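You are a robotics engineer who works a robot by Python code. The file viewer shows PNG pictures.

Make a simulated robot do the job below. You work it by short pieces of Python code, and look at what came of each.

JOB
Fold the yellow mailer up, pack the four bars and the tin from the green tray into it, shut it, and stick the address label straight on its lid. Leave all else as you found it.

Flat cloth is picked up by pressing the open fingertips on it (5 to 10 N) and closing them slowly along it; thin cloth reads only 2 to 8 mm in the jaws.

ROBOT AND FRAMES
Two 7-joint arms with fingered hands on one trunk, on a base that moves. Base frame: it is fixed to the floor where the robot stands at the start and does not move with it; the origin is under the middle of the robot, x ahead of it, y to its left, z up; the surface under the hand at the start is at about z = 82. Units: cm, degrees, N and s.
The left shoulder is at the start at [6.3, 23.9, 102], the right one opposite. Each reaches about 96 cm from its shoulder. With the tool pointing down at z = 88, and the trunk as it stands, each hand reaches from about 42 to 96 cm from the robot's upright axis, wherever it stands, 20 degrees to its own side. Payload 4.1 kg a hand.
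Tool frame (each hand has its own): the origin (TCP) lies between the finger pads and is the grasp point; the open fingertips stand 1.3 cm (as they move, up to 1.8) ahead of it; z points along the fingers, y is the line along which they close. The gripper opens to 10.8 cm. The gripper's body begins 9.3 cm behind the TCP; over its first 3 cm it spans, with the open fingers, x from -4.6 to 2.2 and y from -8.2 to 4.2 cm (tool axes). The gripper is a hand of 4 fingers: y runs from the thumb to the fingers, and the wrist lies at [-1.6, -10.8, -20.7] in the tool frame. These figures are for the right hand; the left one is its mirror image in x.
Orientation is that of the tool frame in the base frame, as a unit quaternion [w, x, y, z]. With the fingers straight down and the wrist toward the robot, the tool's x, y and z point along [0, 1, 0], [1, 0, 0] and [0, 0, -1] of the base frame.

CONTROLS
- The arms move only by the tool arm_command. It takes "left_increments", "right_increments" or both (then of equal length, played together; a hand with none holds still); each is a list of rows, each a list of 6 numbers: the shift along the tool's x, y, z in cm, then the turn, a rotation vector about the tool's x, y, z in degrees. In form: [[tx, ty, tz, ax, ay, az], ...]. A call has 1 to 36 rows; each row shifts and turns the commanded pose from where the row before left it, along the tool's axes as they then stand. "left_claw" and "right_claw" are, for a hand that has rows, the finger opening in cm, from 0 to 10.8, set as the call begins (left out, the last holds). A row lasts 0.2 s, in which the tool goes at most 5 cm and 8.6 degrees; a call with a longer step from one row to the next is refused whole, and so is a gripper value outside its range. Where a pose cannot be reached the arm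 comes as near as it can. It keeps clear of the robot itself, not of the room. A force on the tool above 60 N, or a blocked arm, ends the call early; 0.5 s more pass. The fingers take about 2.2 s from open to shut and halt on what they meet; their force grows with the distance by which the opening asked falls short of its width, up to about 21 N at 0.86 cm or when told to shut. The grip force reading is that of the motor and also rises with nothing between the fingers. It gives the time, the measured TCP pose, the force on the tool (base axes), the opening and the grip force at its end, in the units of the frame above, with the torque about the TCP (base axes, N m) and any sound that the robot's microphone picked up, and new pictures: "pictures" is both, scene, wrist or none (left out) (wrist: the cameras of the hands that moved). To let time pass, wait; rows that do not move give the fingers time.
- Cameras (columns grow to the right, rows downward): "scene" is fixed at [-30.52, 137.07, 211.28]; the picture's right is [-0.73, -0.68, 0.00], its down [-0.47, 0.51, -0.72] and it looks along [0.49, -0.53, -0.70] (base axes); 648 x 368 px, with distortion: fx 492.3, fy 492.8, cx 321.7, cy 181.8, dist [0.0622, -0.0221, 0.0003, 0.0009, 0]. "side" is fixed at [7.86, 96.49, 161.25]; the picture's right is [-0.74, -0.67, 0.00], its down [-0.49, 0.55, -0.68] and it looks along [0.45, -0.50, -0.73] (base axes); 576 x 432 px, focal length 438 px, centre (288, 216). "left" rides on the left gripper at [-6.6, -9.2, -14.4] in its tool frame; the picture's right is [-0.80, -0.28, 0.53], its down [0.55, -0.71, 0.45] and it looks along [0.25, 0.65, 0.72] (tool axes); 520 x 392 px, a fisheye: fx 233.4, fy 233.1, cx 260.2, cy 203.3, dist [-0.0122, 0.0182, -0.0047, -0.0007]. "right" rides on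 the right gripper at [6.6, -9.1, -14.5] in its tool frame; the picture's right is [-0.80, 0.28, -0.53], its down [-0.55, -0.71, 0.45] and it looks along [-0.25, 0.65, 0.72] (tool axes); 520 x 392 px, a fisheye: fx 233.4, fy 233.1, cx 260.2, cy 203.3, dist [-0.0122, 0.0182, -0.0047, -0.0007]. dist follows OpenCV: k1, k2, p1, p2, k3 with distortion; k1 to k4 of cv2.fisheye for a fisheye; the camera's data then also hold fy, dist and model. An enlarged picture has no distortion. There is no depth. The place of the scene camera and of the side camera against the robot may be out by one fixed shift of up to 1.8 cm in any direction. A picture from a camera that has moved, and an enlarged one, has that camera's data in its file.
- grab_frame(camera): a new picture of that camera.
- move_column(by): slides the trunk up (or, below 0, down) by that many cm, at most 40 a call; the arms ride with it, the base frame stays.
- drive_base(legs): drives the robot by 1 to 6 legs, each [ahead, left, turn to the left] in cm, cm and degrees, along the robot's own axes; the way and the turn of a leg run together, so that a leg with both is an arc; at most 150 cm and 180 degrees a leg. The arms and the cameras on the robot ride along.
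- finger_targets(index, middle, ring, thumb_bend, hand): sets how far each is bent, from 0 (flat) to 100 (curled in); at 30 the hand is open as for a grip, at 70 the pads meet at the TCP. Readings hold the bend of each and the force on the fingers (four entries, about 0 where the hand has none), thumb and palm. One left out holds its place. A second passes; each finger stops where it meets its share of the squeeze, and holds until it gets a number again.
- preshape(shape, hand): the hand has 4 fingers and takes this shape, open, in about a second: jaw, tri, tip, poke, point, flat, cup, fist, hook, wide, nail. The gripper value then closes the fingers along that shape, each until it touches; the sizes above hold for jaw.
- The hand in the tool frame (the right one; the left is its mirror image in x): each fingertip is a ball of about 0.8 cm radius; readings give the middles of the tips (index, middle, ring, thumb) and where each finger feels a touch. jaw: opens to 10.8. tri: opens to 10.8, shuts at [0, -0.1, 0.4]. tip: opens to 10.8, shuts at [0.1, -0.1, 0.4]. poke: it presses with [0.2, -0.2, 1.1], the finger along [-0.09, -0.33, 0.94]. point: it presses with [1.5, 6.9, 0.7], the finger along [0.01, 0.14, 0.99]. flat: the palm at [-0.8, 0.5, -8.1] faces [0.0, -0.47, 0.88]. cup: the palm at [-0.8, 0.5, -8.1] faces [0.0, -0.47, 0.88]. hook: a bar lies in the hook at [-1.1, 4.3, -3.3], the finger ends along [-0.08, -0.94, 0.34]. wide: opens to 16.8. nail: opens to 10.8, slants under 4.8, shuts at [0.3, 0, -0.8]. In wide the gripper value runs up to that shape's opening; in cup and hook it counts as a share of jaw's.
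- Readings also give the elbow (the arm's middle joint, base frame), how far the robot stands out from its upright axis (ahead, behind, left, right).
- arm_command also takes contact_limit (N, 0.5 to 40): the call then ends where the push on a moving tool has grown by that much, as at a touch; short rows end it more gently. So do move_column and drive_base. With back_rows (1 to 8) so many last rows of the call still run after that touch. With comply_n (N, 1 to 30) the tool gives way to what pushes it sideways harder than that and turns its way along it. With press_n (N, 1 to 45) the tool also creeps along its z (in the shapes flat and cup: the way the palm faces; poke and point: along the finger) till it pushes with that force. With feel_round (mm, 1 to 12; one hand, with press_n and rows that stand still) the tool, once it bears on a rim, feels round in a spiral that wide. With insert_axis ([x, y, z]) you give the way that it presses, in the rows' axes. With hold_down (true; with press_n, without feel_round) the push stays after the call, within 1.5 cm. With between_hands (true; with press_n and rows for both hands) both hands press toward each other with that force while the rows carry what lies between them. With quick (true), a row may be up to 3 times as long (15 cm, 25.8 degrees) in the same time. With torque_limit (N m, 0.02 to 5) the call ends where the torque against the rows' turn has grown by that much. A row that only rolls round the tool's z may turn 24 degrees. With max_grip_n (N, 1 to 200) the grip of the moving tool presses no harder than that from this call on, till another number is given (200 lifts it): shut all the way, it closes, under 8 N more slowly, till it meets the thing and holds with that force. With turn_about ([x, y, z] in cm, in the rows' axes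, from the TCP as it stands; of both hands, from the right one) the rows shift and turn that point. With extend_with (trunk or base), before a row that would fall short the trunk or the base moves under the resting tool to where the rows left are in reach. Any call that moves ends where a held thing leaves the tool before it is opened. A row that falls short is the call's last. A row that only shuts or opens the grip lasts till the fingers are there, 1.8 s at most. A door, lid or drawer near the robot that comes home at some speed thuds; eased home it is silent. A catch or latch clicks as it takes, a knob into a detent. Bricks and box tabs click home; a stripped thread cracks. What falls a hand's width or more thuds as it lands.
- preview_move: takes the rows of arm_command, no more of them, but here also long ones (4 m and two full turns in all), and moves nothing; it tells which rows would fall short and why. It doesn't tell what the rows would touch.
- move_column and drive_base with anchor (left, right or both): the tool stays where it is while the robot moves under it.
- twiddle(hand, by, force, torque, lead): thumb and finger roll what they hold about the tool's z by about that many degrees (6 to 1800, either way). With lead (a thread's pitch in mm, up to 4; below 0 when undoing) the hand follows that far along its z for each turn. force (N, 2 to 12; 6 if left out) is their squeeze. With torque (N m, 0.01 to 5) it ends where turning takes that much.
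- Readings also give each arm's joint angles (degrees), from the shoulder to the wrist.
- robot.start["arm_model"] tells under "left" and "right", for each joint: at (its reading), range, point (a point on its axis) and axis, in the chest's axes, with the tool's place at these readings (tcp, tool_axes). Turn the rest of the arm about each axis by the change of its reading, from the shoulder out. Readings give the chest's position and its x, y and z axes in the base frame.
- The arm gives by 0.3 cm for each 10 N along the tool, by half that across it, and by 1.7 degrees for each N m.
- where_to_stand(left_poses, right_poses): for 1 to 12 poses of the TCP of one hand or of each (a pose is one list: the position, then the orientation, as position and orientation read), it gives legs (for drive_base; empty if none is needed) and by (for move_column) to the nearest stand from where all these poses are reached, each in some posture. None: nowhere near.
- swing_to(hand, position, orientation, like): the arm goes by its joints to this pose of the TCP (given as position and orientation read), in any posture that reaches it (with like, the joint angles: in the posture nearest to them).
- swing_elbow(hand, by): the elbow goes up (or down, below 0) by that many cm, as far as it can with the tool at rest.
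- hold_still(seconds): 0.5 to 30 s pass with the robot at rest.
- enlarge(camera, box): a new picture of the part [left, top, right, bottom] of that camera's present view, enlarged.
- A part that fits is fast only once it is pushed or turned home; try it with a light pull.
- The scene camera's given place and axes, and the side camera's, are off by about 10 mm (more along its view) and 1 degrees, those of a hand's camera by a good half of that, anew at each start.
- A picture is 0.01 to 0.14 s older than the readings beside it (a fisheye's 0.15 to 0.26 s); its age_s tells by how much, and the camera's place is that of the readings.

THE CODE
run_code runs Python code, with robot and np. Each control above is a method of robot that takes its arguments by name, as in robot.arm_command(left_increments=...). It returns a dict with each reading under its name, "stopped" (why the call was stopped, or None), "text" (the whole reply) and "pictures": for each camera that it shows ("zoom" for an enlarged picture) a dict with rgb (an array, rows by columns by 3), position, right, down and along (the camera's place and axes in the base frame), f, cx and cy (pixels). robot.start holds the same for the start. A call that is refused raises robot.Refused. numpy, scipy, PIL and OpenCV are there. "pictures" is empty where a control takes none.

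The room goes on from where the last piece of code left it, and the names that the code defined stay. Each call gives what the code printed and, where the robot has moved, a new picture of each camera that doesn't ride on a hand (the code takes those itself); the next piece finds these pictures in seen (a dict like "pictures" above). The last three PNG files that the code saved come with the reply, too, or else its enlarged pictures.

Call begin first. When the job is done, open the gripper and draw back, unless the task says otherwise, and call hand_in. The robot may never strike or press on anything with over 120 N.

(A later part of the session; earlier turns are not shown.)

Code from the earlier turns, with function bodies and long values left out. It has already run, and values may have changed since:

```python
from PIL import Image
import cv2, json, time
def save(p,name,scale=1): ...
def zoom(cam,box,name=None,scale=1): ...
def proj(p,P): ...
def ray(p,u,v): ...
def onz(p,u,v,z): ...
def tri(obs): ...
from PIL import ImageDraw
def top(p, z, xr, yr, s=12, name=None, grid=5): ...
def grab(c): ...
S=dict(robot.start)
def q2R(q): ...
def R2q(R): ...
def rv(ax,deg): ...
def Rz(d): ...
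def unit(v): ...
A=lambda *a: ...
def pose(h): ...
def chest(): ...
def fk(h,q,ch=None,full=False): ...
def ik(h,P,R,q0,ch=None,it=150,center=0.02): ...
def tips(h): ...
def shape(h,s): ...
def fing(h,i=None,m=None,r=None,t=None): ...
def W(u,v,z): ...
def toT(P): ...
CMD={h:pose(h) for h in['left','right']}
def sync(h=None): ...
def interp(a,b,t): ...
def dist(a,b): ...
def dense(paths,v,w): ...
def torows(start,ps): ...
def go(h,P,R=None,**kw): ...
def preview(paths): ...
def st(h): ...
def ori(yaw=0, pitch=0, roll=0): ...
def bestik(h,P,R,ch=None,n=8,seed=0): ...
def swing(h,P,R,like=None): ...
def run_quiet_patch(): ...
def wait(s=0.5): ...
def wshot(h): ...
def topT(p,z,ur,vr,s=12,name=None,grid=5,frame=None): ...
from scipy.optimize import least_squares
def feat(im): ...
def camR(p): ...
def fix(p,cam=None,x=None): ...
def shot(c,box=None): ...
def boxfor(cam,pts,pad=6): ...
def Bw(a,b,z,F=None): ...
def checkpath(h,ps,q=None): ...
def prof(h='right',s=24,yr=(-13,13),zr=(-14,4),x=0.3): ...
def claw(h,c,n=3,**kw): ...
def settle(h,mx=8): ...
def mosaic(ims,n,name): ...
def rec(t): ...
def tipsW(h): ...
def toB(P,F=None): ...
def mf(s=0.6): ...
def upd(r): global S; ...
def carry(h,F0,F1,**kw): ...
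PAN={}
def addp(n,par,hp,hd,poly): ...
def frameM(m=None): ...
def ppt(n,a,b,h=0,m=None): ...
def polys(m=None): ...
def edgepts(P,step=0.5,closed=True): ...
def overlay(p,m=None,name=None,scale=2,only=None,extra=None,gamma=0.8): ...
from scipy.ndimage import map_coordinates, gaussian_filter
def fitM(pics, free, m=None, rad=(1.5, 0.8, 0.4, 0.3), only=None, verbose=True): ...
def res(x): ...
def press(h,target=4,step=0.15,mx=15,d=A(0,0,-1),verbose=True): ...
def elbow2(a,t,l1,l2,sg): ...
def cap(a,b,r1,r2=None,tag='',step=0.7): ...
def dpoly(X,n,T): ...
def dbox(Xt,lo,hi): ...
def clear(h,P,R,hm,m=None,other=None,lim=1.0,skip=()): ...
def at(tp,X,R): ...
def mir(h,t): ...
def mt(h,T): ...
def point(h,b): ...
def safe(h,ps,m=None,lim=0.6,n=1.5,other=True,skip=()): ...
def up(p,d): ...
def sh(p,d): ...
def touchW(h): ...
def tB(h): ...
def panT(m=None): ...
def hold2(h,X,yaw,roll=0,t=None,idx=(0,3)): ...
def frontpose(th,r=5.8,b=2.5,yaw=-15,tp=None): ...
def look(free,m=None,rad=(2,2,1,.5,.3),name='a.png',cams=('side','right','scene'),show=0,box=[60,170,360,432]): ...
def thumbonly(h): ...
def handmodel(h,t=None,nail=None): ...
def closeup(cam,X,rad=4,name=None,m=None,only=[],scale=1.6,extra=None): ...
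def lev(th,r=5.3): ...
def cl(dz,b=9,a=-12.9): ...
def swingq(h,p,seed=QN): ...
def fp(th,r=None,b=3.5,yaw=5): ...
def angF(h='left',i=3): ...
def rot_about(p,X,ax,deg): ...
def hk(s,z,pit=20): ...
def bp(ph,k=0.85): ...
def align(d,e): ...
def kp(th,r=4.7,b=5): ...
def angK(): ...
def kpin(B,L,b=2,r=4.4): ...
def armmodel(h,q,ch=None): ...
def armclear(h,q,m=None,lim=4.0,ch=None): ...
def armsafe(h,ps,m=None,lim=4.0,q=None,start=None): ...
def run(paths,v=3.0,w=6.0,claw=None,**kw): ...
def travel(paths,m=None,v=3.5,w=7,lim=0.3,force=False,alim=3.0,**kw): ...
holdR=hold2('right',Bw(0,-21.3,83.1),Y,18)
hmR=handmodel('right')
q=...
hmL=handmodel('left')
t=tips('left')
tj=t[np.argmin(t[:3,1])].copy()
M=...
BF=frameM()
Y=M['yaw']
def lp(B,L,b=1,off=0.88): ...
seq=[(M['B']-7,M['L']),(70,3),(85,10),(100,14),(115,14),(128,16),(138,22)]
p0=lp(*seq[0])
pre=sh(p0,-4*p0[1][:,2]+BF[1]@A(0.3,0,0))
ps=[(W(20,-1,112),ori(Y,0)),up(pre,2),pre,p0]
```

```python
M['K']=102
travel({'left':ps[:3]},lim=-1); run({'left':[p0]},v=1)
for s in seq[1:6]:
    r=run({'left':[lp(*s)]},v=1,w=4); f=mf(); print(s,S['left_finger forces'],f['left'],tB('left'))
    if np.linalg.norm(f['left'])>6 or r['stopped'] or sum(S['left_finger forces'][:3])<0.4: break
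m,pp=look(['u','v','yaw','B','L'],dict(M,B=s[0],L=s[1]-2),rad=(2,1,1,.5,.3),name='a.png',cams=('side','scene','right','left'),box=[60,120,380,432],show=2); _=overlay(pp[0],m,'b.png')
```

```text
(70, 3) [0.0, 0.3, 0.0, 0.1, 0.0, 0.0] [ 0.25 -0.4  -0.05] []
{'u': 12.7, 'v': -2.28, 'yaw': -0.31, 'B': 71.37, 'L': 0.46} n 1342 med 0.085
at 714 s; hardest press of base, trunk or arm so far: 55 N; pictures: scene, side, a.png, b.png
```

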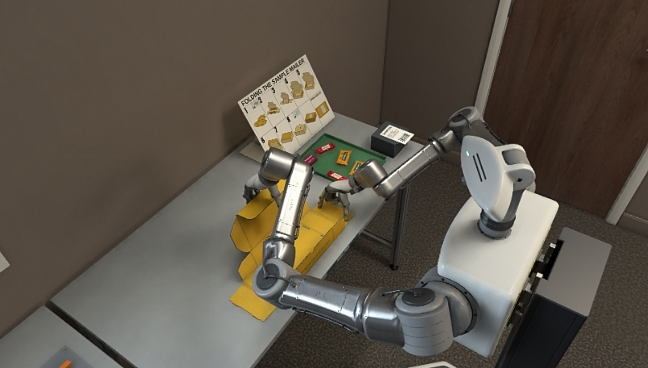

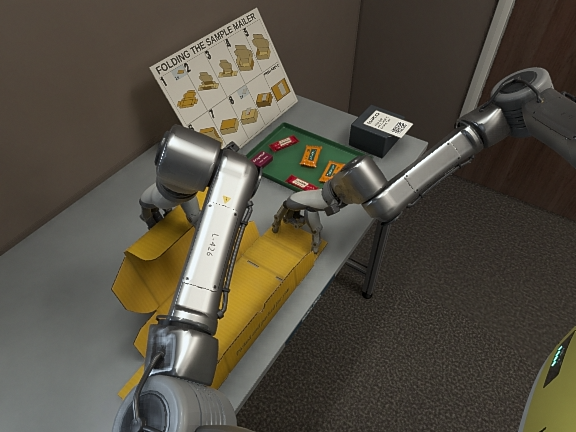

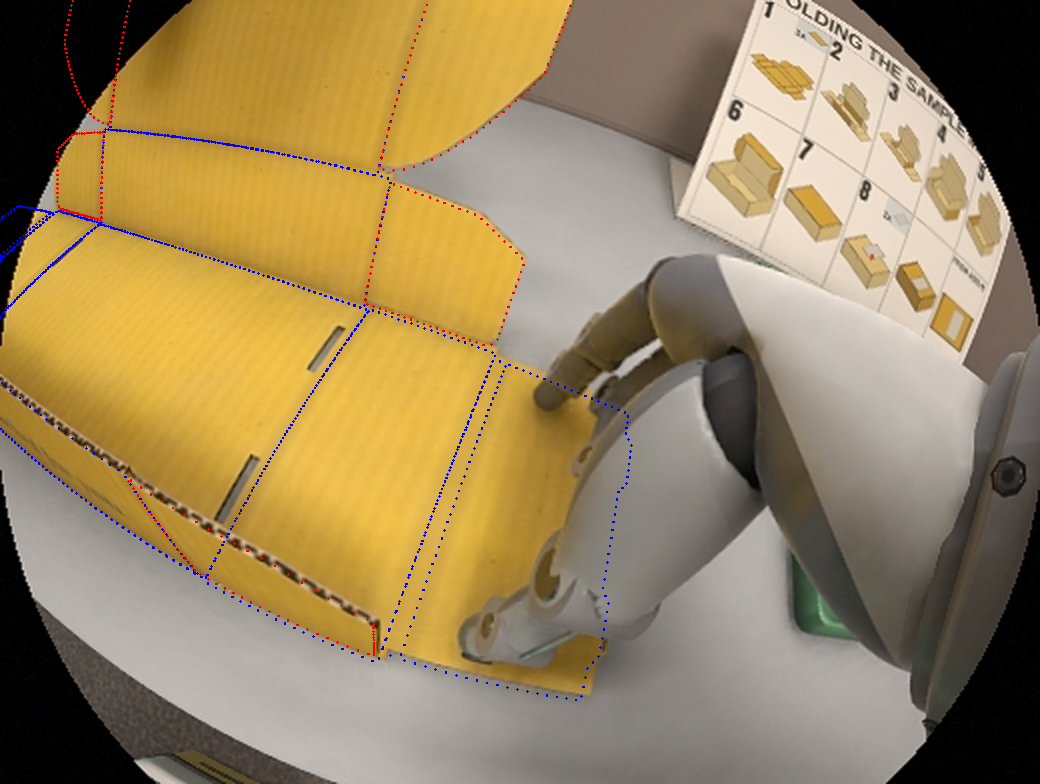

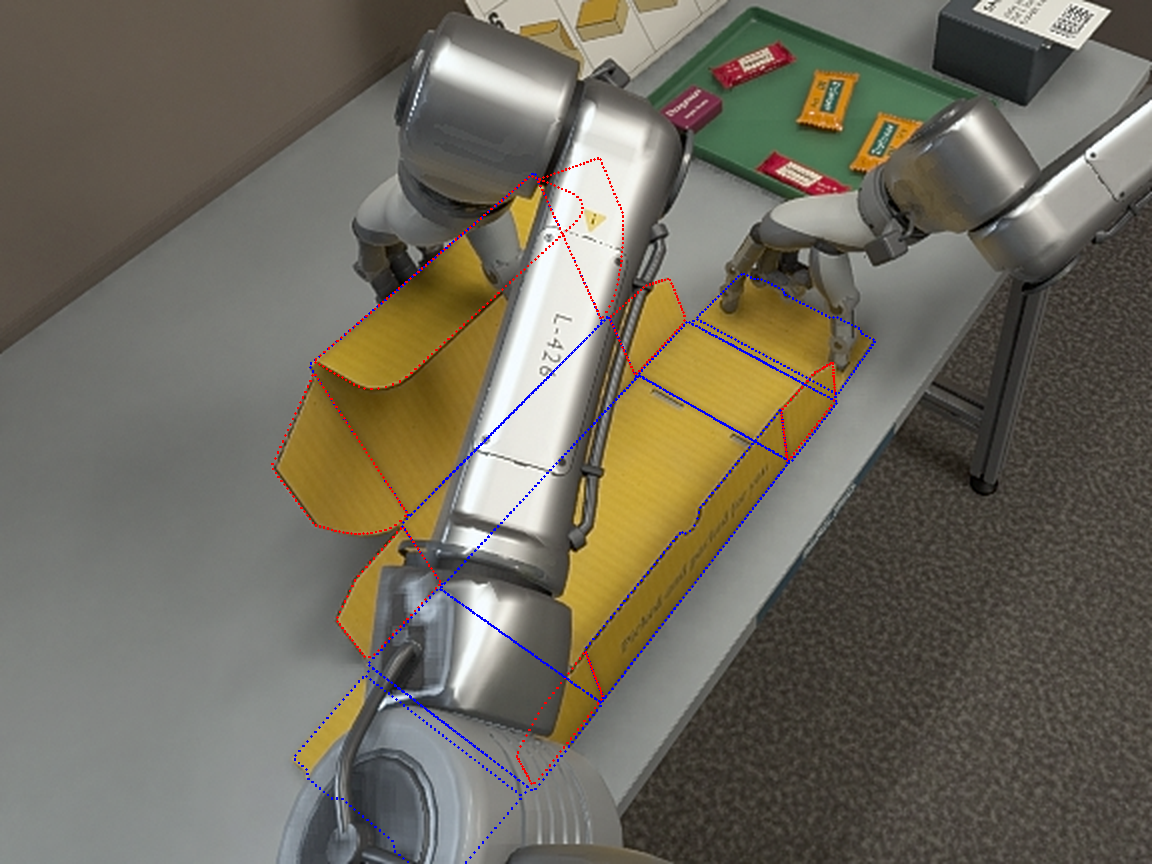

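```python
for s in seq[2:6]:
    r=run({'left':[lp(*s)]},v=1,w=4); f=mf(); print(s,S['left_finger forces'],f['left'],tB('left'))
    if np.linalg.norm(f['left'])>6 or r['stopped'] or sum(S['left_finger forces'][:3])<0.4: break
m,pp=look(['u','v','yaw','B','L'],dict(M,B=s[0],L=s[1]-2),rad=(2,1,1,.5,.3),name='a.png',cams=('side','scene','right','left'),box=[60,120,380,432],show=2); _=overlay(pp[0],m,'b.png')
```

```text
(85, 10) [0.1, 0.6, 0.0, 0.0, 0.0, 0.0] [1.3  0.09 0.25] [None, [7.47, 0.92, 99.64], None, None]
(100, 14) [0.0, 1.1, 0.1, 0.1, 0.0, 0.0] [1.04 0.06 0.75] [None, [2.1, 1.11, 98.18], None, None]
(115, 14) [0.0, 1.0, 0.1, 0.1, 0.0, 0.0] [0.53 0.06 1.05] [None, [-1.06, 0.85, 95.57], None, None]
(128, 16) [0.0, 1.5, 0.1, 0.0, 0.0, 0.0] [ 0.28 -0.41  1.64] [None, [-3.31, 0.72, 92.87], None, None]
{'u': 12.74, 'v': -2.2, 'yaw': -0.11, 'B': 128.3, 'L': 12.2} n 1473 med 0.089
at 723 s; hardest press of base, trunk or arm so far: 55 N; pictures: scene, side, a.png, b.png
```

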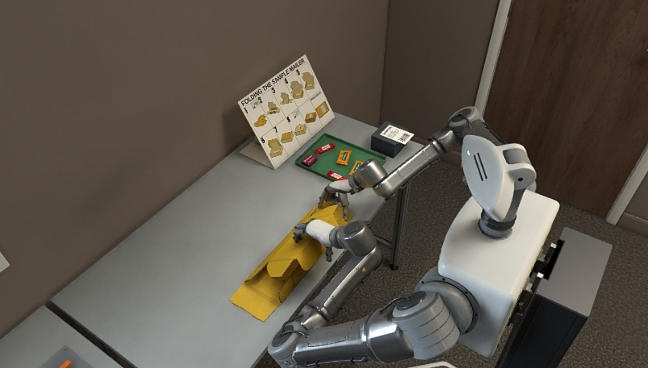

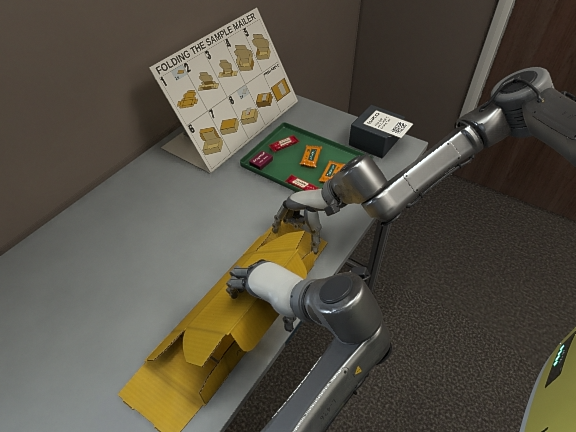

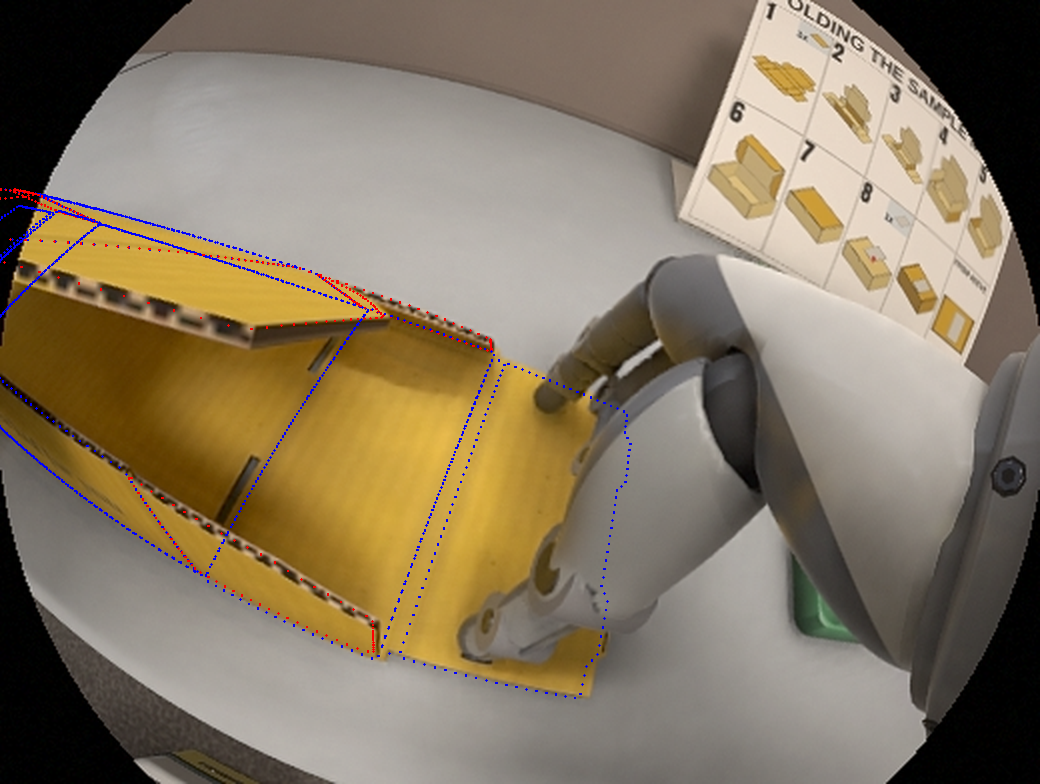

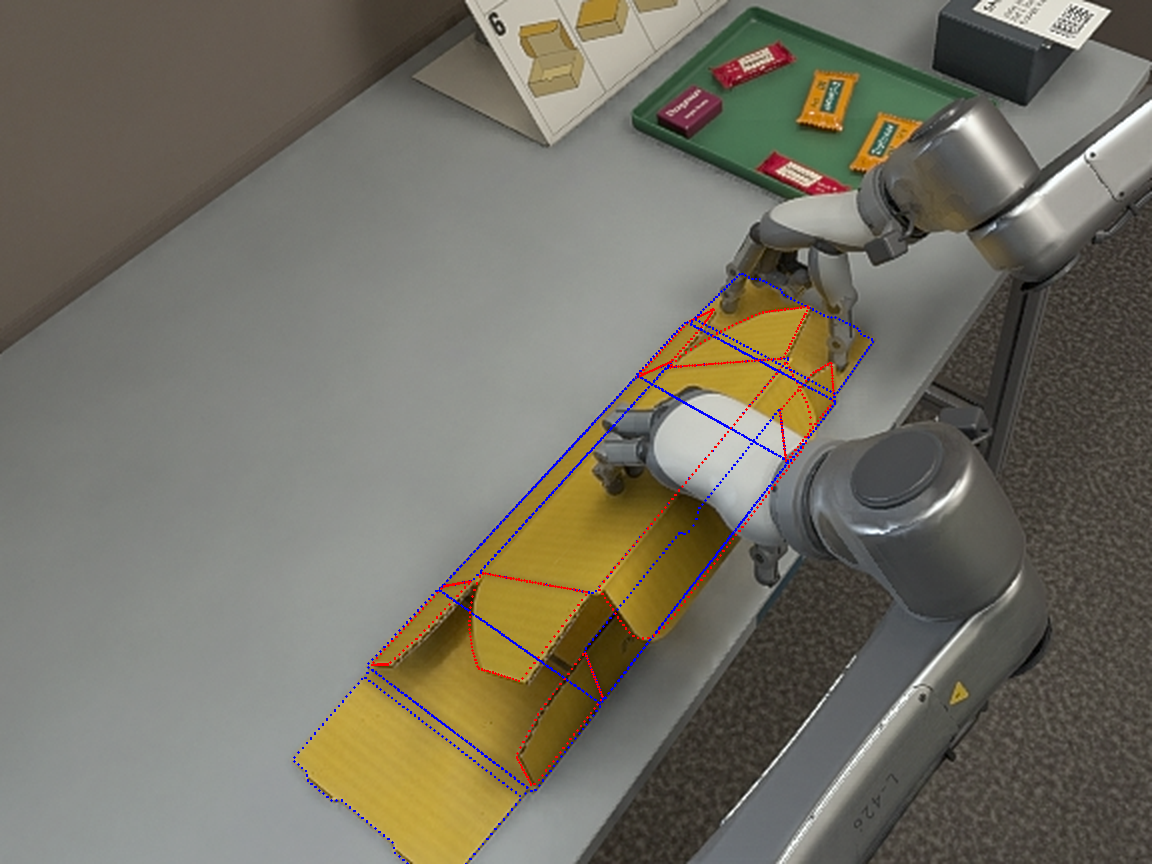

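```python
M.update(u=m['u'],v=m['v'],yaw=m['yaw'])
for k in range(3):
    f=mf(10); print(f['left'],S['left_finger forces'])
for s in [(118,10),(106,6),(95,2),(86,0),(80,-2)]:
    r=run({'left':[lp(*s)]},v=1,w=4); print(s,S['left_finger forces'])
m,pp=look(['u','v','yaw','B','L'],dict(M,B=92,L=1),rad=(2,1,1,.5,.3),name='a.png',cams=('side','scene','right','left'),box=[60,120,380,432],show=2); _=overlay(pp[0],m,'b.png')
```

```text
[0.6  0.23 0.95] [0.0, 0.8, 0.0, 0.0, 0.0, 0.0]
[0.63 0.01 0.67] [0.0, 1.0, 0.1, 0.1, 0.0, 0.0]
[0.7  0.   0.54] [0.1, 1.0, 0.0, 0.2, 0.0, 0.0]
(118, 10) [0.1, 0.3, 0.0, 0.1, 0.0, 0.1]
(106, 6) [0.1, 0.0, 0.1, 0.0, 0.1, 0.0]
(95, 2) [0.0, 0.0, 0.0, 0.0, 0.0, 0.1]
(86, 0) [0.1, 0.1, 0.0, 0.0, 0.6, 0.0]
(80, -2) [0.1, 0.0, 0.0, 0.0, 0.2, 0.0]
{'u': 12.64, 'v': -2.25, 'yaw': -0.12, 'B': 86.94, 'L': 0.22} n 1228 med 0.059
at 760 s; hardest press of base, trunk or arm so far: 55 N; pictures: scene, side, a.png, b.png
```

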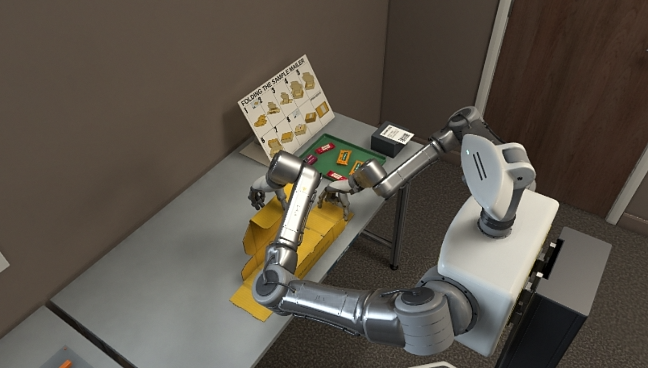

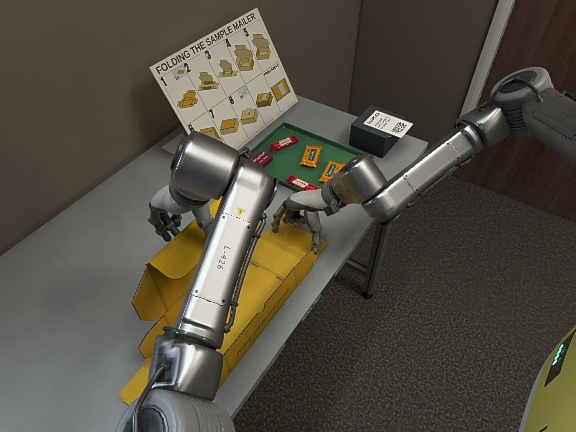

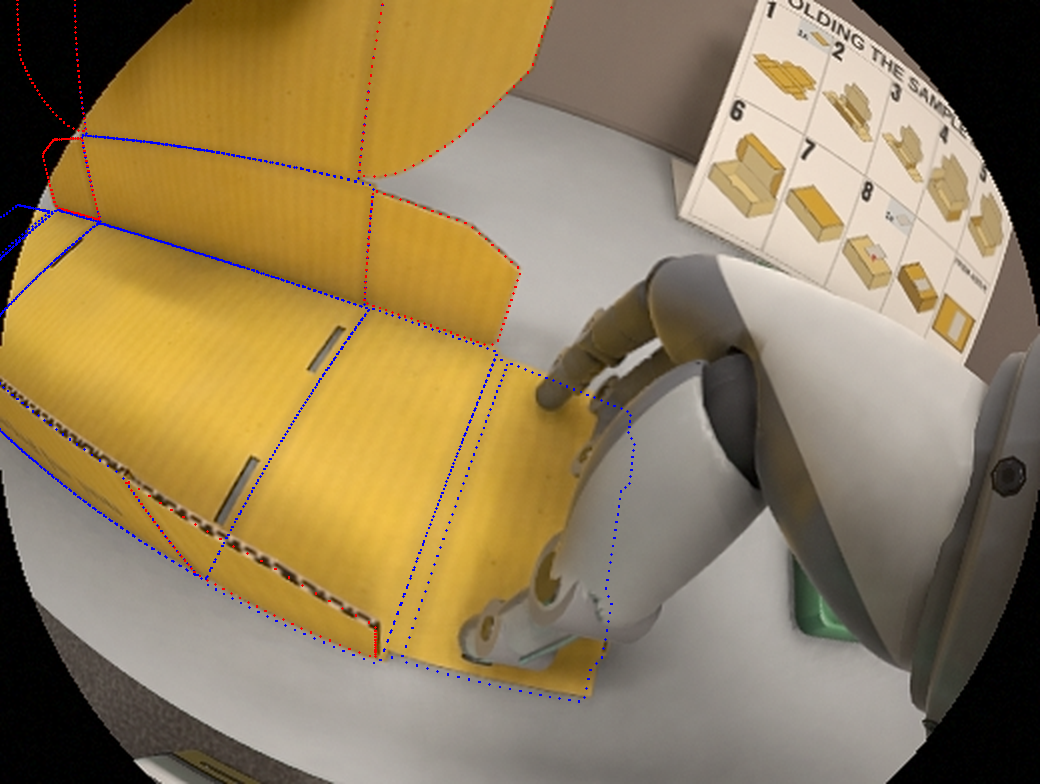

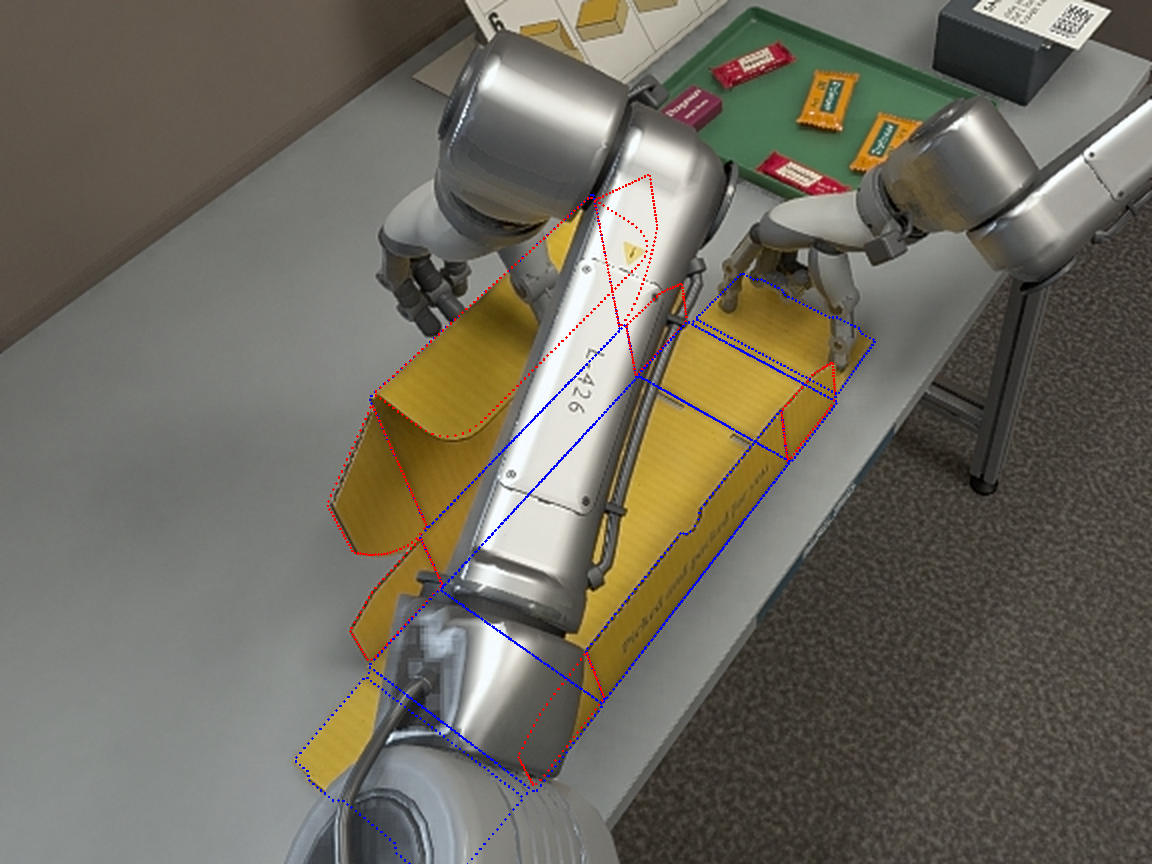

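```python
run({'left':[lp(86,0),lp(92,2)]},v=1,w=4); print(S['left_finger forces'])
g=CMD['left']; run({'left':[up(g,8)]},v=1.5); print(S['left_finger forces'])
travel({'left':[(W(14,24,110),ori(-30,0)),(W(8,26,98),ori(-55,5))]},dict(M,B=98,L=2))
wait(5)
m,pp=look(['u','v','yaw','B','L','F','DL','DR'],dict(M,B=96,L=1),rad=(2,1,1,.5,.3),name='a.png',cams=('side','scene','right','left'),box=[60,120,380,432],show=3); _=overlay(pp[0],m,'b.png')
```

```text
[0.0, 0.0, 0.0, 0.0, 0.0, 0.0]
[0.0, 0.0, 0.0, 0.0, 0.0, 0.1]
{'u': 12.62, 'v': -2.21, 'yaw': -0.01, 'B': 94.97, 'L': 0.56, 'F': 70.81, 'DL': 17.63, 'DR': 2.8} n 1601 med 0.048
at 772 s; hardest press of base, trunk or arm so far: 55 N; pictures: scene, side, a.png, b.png
```

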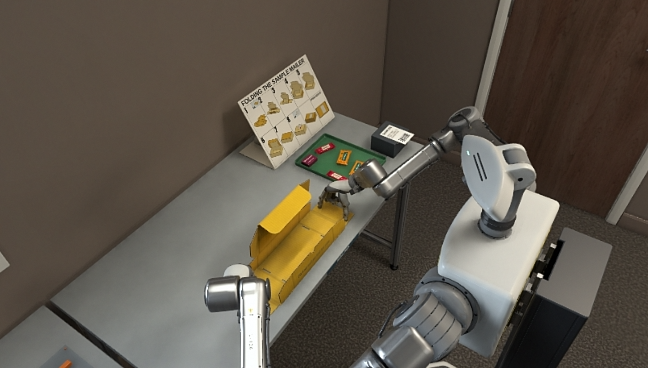

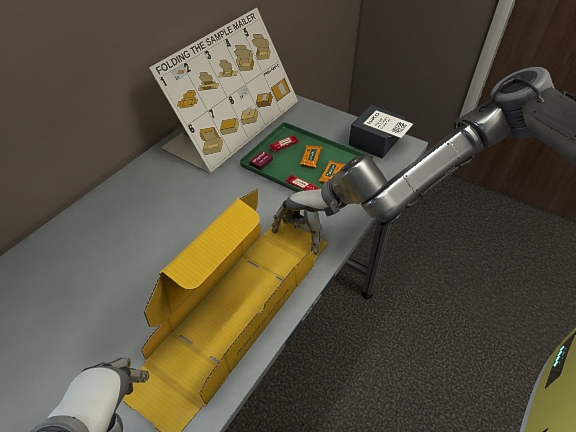

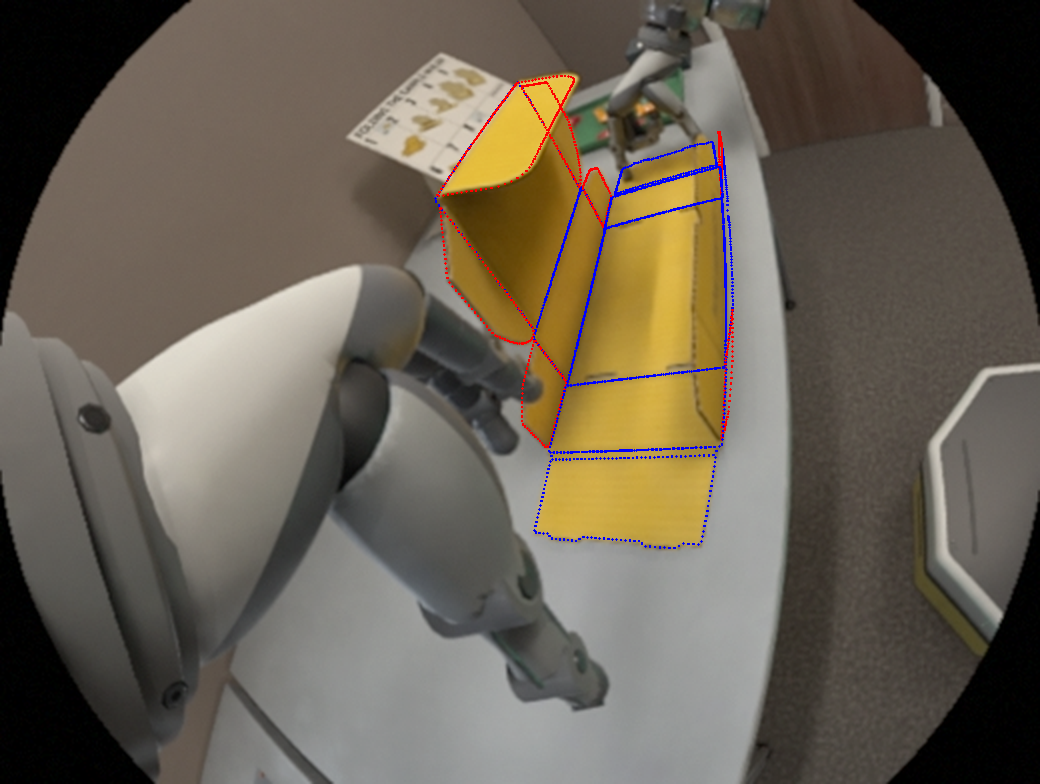

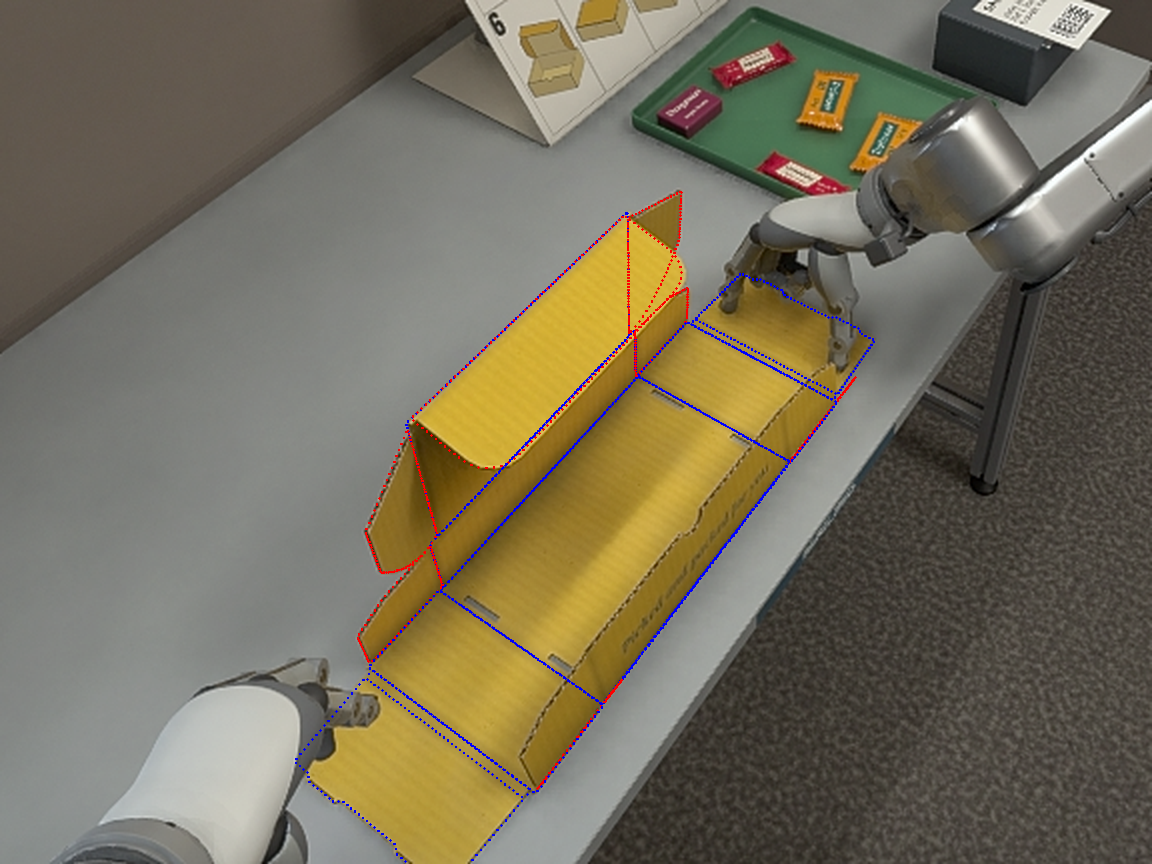

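```python
M=dict(m,F=96,K=101); BF=frameM(); Y=M['yaw']
def inpoly(q,P):
    ins=np.zeros(len(q),bool)
    for i in range(len(P)):
        a,b=P[i],P[(i+1)%len(P)]; e=b-a
        if e[1]!=0: ins^=((a[1]>q[:,1])!=(b[1]>q[:,1]))&(q[:,0]<e[0]*(q[:,1]-a[1])/e[1]+a[0])
    return ins
def rayhits(c,X,T,skip):
    # for points X seen from c: is a panel in front (occ) or behind (back)?
    occ=np.zeros(len(X),bool); back=np.zeros(len(X),bool)
    for n in PAN:
        if n==skip: continue
        R,t=T[n]; c0=(c-t)@R; L=(X-t)@R; d=L-c0; s=-c0[2]/np.where(np.abs(d[:,2])<1e-6,1e-6,d[:,2]); q=c0[:2]+s[:,None]*d[:,:2]
        ins=inpoly(q,PAN[n][3][:,:2])&(s>0); ln=np.linalg.norm(d,axis=1)
        occ|=ins&((1-s)*ln>0.35); back|=ins&((1-s)*ln<=0.35)
    return occ,back
def robotocc(c,X):
    o=np.zeros(len(X),bool); d=X-c; L=np.linalg.norm(d,axis=1); d=d/L[:,None]
    for h in('left','right'):
        P,R=pose(h); C,r,tg=handmodel(h); C=C@R.T+P; C2,r2,_=armmodel(h,S[h+'_joint angles'])
        C=np.vstack([C,C2]); r=np.r_[r,r2]; k=np.linalg.norm(C-c,axis=1)>r+1.0; C=C[k]; r=r[k]
        s=d@(C-c).T; pd=np.sqrt(np.maximum(((C-c)**2).sum(1)[None]-s*s,0)); o|=((pd<r[None]+0.3)&(s>0)&(s<L[:,None]+1)).any(1)
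    return o
def fitM(pics,free,m=None,rad=(1.5,0.8,0.4,0.3),only=None,verbose=True):
    m=dict(m or M); Fs=[gaussian_filter(np.clip(feat(p['rgb']),0,0.55),0.6) for p in pics]
    Ls=[gaussian_filter(np.log(np.asarray(p['rgb'],float)[...,:2].mean(-1)+12),0.7) for p in pics]
    EP={n:edgepts(PAN[n][3],0.4) for n in PAN if not only or n in only}
    for rd in rad:
        T=panT(m); C=[]
        for pi,(p,Fm,Lm) in enumerate(zip(pics,Fs,Ls)):
            for n,(e,tg) in EP.items():
                R,t=T[n]; P=e@R.T+t; uv=proj(p,P); d=proj(p,P+0.1*tg@R.T)-uv; L=np.linalg.norm(d,axis=1)+1e-9
                nr=np.stack([-d[:,1],d[:,0]],1)/L[:,None]
                out=np.cross(tg,[0,0,1]); out*=np.where(inpoly((e+0.05*out)[:,:2],PAN[n][3][:,:2]),-1,1)[:,None]
                nr*=np.sign(((proj(p,P+0.1*out@R.T)-uv)*nr).sum(1)+1e-9)[:,None]
                freeedge=np.ones(len(e),bool)
                for n2 in PAN:
                    if n2!=n: freeedge&=~inpoly((e+0.04*out)[:,:2],PAN[n2][3][:,:2])
                occ,_=rayhits(p['position'],P,T,n); _,back=rayhits(p['position'],P+0.3*out@R.T,T,n); occ|=robotocc(p['position'],P)
                ppc=p['f']/np.linalg.norm(P-p['position'],axis=1)
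                ss=np.linspace(-1,1,41)[None,:]*(rd*ppc+2)[:,None]
                X=uv[:,None,:]+ss[...,None]*nr[:,None,:]
                val=map_coordinates(Fm,[X[...,1],X[...,0]],order=1,cval=np.nan); lum=map_coordinates(Lm,[X[...,1],X[...,0]],order=1,cval=np.nan)
                for i in range(len(e)):
                    v=val[i]
                    if occ[i] or np.isnan(v).any(): continue
                    if not back[i] and v[:3].min()>0.45 and v[-3:].max()<0.2:
                        k=np.argmax(v<0.3); s=ss[i,k-1]+(ss[i,k]-ss[i,k-1])*(v[k-1]-0.3)/(v[k-1]-v[k])
                    elif back[i] and freeedge[i] and v[:3].min()>0.4 and v[-3:].min()>0.4:
                        g=np.abs(np.gradient(lum[i],ss[i])); k=np.argmax(g)
                        if g[k]<0.035 or k<2 or k>38: continue
                        w=np.where((np.abs(ss[i]-ss[i,k])<0.2*ppc[i]+1.5),g**2,0); s=(w*ss[i]).sum()/w.sum()
                    else: continue
                    C.append((pi,n,e[i],uv[i]+s*nr[i],nr[i],ppc[i]))
        G={}
        for c in C: G.setdefault((c[0],c[1]),[]).append(c)
        G={k:[np.array([c[j] for c in v]) for j in(2,3,4,5)] for k,v in G.items()}
        x0=np.array([m.get(k,0) for k in free])
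        def res(x):
            mm=dict(m,**dict(zip(free,x))); T=panT(mm); out=[(x-x0)*0.01]
            for (pi,n),(e,q,nr,ppc) in G.items():
                out.append(((proj(pics[pi],e@T[n][0].T+T[n][1])-q)*nr).sum(1)/ppc)
            return np.concatenate(out)
        so=least_squares(res,x0,loss='cauchy',f_scale=max(0.1,rd/4))
        m.update({k:float(v) for k,v in zip(free,so.x)})
    if verbose: print({k:round(m[k],1) for k in free},'n',len(C),'med',round(float(np.median(np.abs(res(so.x)))),3))
    return m
def overlay(p,m=None,name=None,scale=2,only=None,extra=None,gamma=0.8):
    im=(255*(np.asarray(p['rgb'])/255.)**gamma).astype('uint8')
    I=Image.fromarray(im); I=I.resize((int(I.width*scale),int(I.height*scale)),Image.LANCZOS); D=ImageDraw.Draw(I)
    if only!=[]:
      T=panT(m)
      for n,P in polys(m).items():
        if only and n not in only: continue
        e,_=edgepts(P,0.45); e=e[~rayhits(p['position'],e,T,n)[0]]
        if len(e)==0: continue
        for a,b in (proj(p,e)+0.5)*scale-0.5: D.ellipse([a-.7,b-.7,a+.7,b+.7],fill=(255,0,0) if n[0] in'EDK' else (0,0,255))
    if extra is not None:
        for a,b in (proj(p,np.array(extra))+0.5)*scale-0.5: D.ellipse([a-3,b-3,a+3,b+3],outline=(0,255,0))
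    if name: I.save(name)
    return np.array(I)
t0=time.time(); M=fitM(pp,['u','v','yaw','B','L','F','DL','DR','K'],M,rad=(1,.6,.4,.3)); print(time.time()-t0); _=overlay(pp[0],M,'a.png')
BF=frameM(); Y=M['yaw']
tl=point('left',0); hmL=handmodel('left')
def earpose(h,ear,th,tp,r=None,z=4.3,yw=None,el=-35):
    s=1 if ear[2]=='L' else -1; fr=ear[1]=='F'; r=np.interp(th,[0,60],[5.7,5.3]) if r is None else r
    mm=dict(M,**{ear:th}); 
    if th>30: mm['F' if fr else 'B']=min(mm['F' if fr else 'B'],92.5)
    X=ppt(ear,(7.45+z)*(-1 if fr else 1),(11.25+r)*s,-0.88,mm)
    yw=(90 if fr else np.interp(th,[0,70],[85,62])) if yw is None else yw
    return at(tp,X,ori(Y-s*yw,el+41)),mm
for ear,m2 in[('EFL',{}),('EBL',{'EFL':92,'F':92.5})]:
    q=S['left_joint angles']
    for th in[-10,20,50,90,110,130]:
        (P,R),mm=earpose('left',ear,th,tl); mm.update(m2); mm[ear]=max(th,0); q,e,a,mg=ik('left',P,R,q)
        print(ear,th,np.round(q),round(e,1),round(mg),clear('left',P,R,hmL,mm,None,1.2),armclear('left',q,mm))
```

```text
{'u': 12.6, 'v': -2.3, 'yaw': 0.0, 'B': 95.1, 'L': 0.5, 'F': 96.8, 'DL': 16.9, 'DR': 2.4, 'K': 104.1} n 2002 med 0.051
4.697774171829224
EFL -10 [ 33.  56. -39. 110.  94. -64. -48.] 0.0 34 {'EFL:idxtip': 1.0} {}
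EFL 20 [ 36.  53. -40. 103.  96. -66. -51.] 0.0 41 {'EFL:idx': 0.5, 'EFL:idxtip': 0.0} {}
EFL 50 [ 39.  50. -41.  99.  95. -66. -51.] 0.0 45 {'EFL:idx': 0.6, 'EFL:idxtip': 0.0} {}
EFL 90 [ 42.  46. -43.  96.  93. -66. -50.] 0.0 48 {'EFL:idx': 0.6, 'EFL:idxtip': 0.0, 'DL:ring': 1.1, 'DL:palm': 0.7} {}
EFL 110 [ 43.  45. -44.  97.  92. -65. -48.] 0.0 47 {'EFL:idx': 0.5, 'EFL:idxtip': 0.0, 'DL:palm': 0.6} {}
EFL 130 [ 43.  44. -46.  98.  90. -64. -45.] 0.0 46 {'EFL:idx': 0.4, 'EFL:idxtip': 0.0, 'DL:palm': 1.0} {}
EBL -10 [ 50.  38. -37.  68.  95. -73. -63.] 0.0 42 {'EBL:idx': 1.0, 'EBL:idxtip': 1.0} {}
EBL 20 [ 43.  44. -38.  84.  91. -66. -49.] 0.0 49 {'EBL:idx': 0.3, 'EBL:idxtip': 0.0} {}
EBL 50 [ 37.  47. -40.  98.  80. -58. -30.] 0.0 46 {'EBL:idx': 0.3, 'EBL:idxtip': 0.0} {}
EBL 90 [ 35.  48. -44. 107.  67. -53. -12.] 0.0 37 {'EBL:idx': 0.5, 'EBL:idxtip': 0.0, 'DL:ring': 0.8, 'DL:palm': 0.7} {}
EBL 110 [ 37.  46. -46. 107.  65. -53.  -9.] 0.0 37 {'EFL:idxtip': 1.2, 'EBL:idx': 0.6, 'EBL:idxtip': 0.0, 'DL:ring': 0.2, 'DL:palm': -0.1} {}
EBL 130 [ 38.  44. -47. 106.  64. -53.  -8.] 0.0 38 {'EBL:idx': 0.6, 'EBL:idxtip': 0.0, 'DL:ring': 0.1, 'DL:palm': -0.3} {}
at 777 s; hardest press of base, trunk or arm so far: 55 N; pictures: scene, side, a.png
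```

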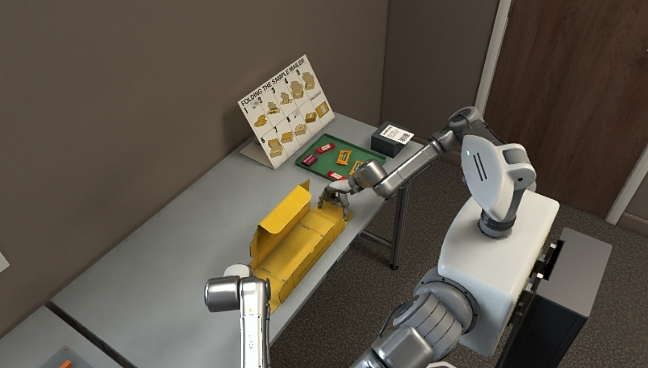

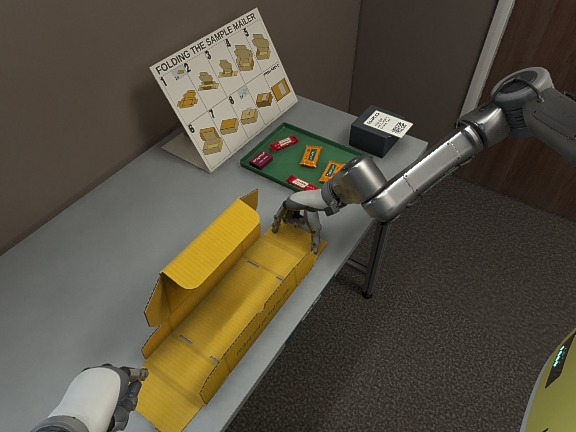

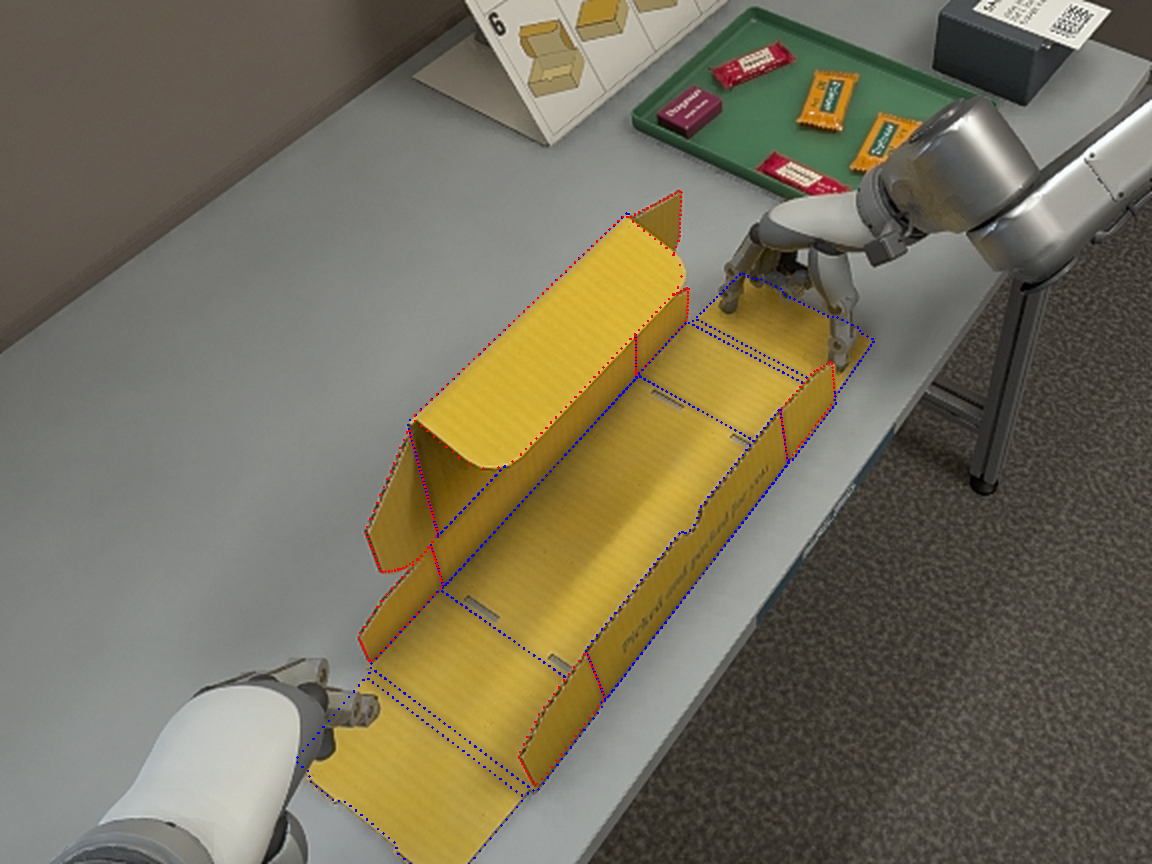

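```python
def dp(B,off=0.88): return at(tl,ppt('DL',14.25+7.5,15.2,off,dict(M,B=B,L=-1)),ori(Y-40,41-15))
p0=dp(103); print(safe('left',[p0]),armsafe('left',[p0,dp(73)]))
for B in[95,73]: print(clear('left',*dp(B),hmL,dict(M,B=B,L=-1)))
travel({'left':[sh(p0,BF[1]@A(-3,5,0)),p0]})
for B in[90,80,72]:
    run({'left':[dp(B)]},v=0.6); f=mf(); print(B,S['left_finger forces'],f['left'])
wait(3)
run({'left':[dp(85),dp(100)]},v=0.6); travel({'left':[sh(dp(100),BF[1]@A(-6,8,0))]},dict(M,B=85))
M,pp=look(['u','v','yaw','B','L','DL'],dict(M,B=84,L=-1),rad=(2,1,.5,.3),name='a.png',cams=('side','scene','right','left'),box=[60,120,380,432],show=0)
```

```text
{} {}
{'DL:idx': 0.6, 'DL:idxtip': 0.0}
{'DL:idx': 1.0, 'DL:idxtip': 0.0}
90 [0.3, 0.0, 0.0, 0.0, 0.0, 0.1] [-0.25 -0.59  0.09]
80 [0.2, 0.1, 0.0, 0.0, 0.0, 0.0] [-0.64  0.05 -0.22]
72 [0.4, 0.1, 0.0, 0.0, 0.1, 0.0] [-0.13  0.17 -0.41]
{'u': 12.7, 'v': -2.3, 'yaw': -0.1, 'B': 84.1, 'L': -1.9, 'DL': 13.7} n 2089 med 0.065
at 792 s; hardest press of base, trunk or arm so far: 55 N; pictures: scene, side, a.png
```

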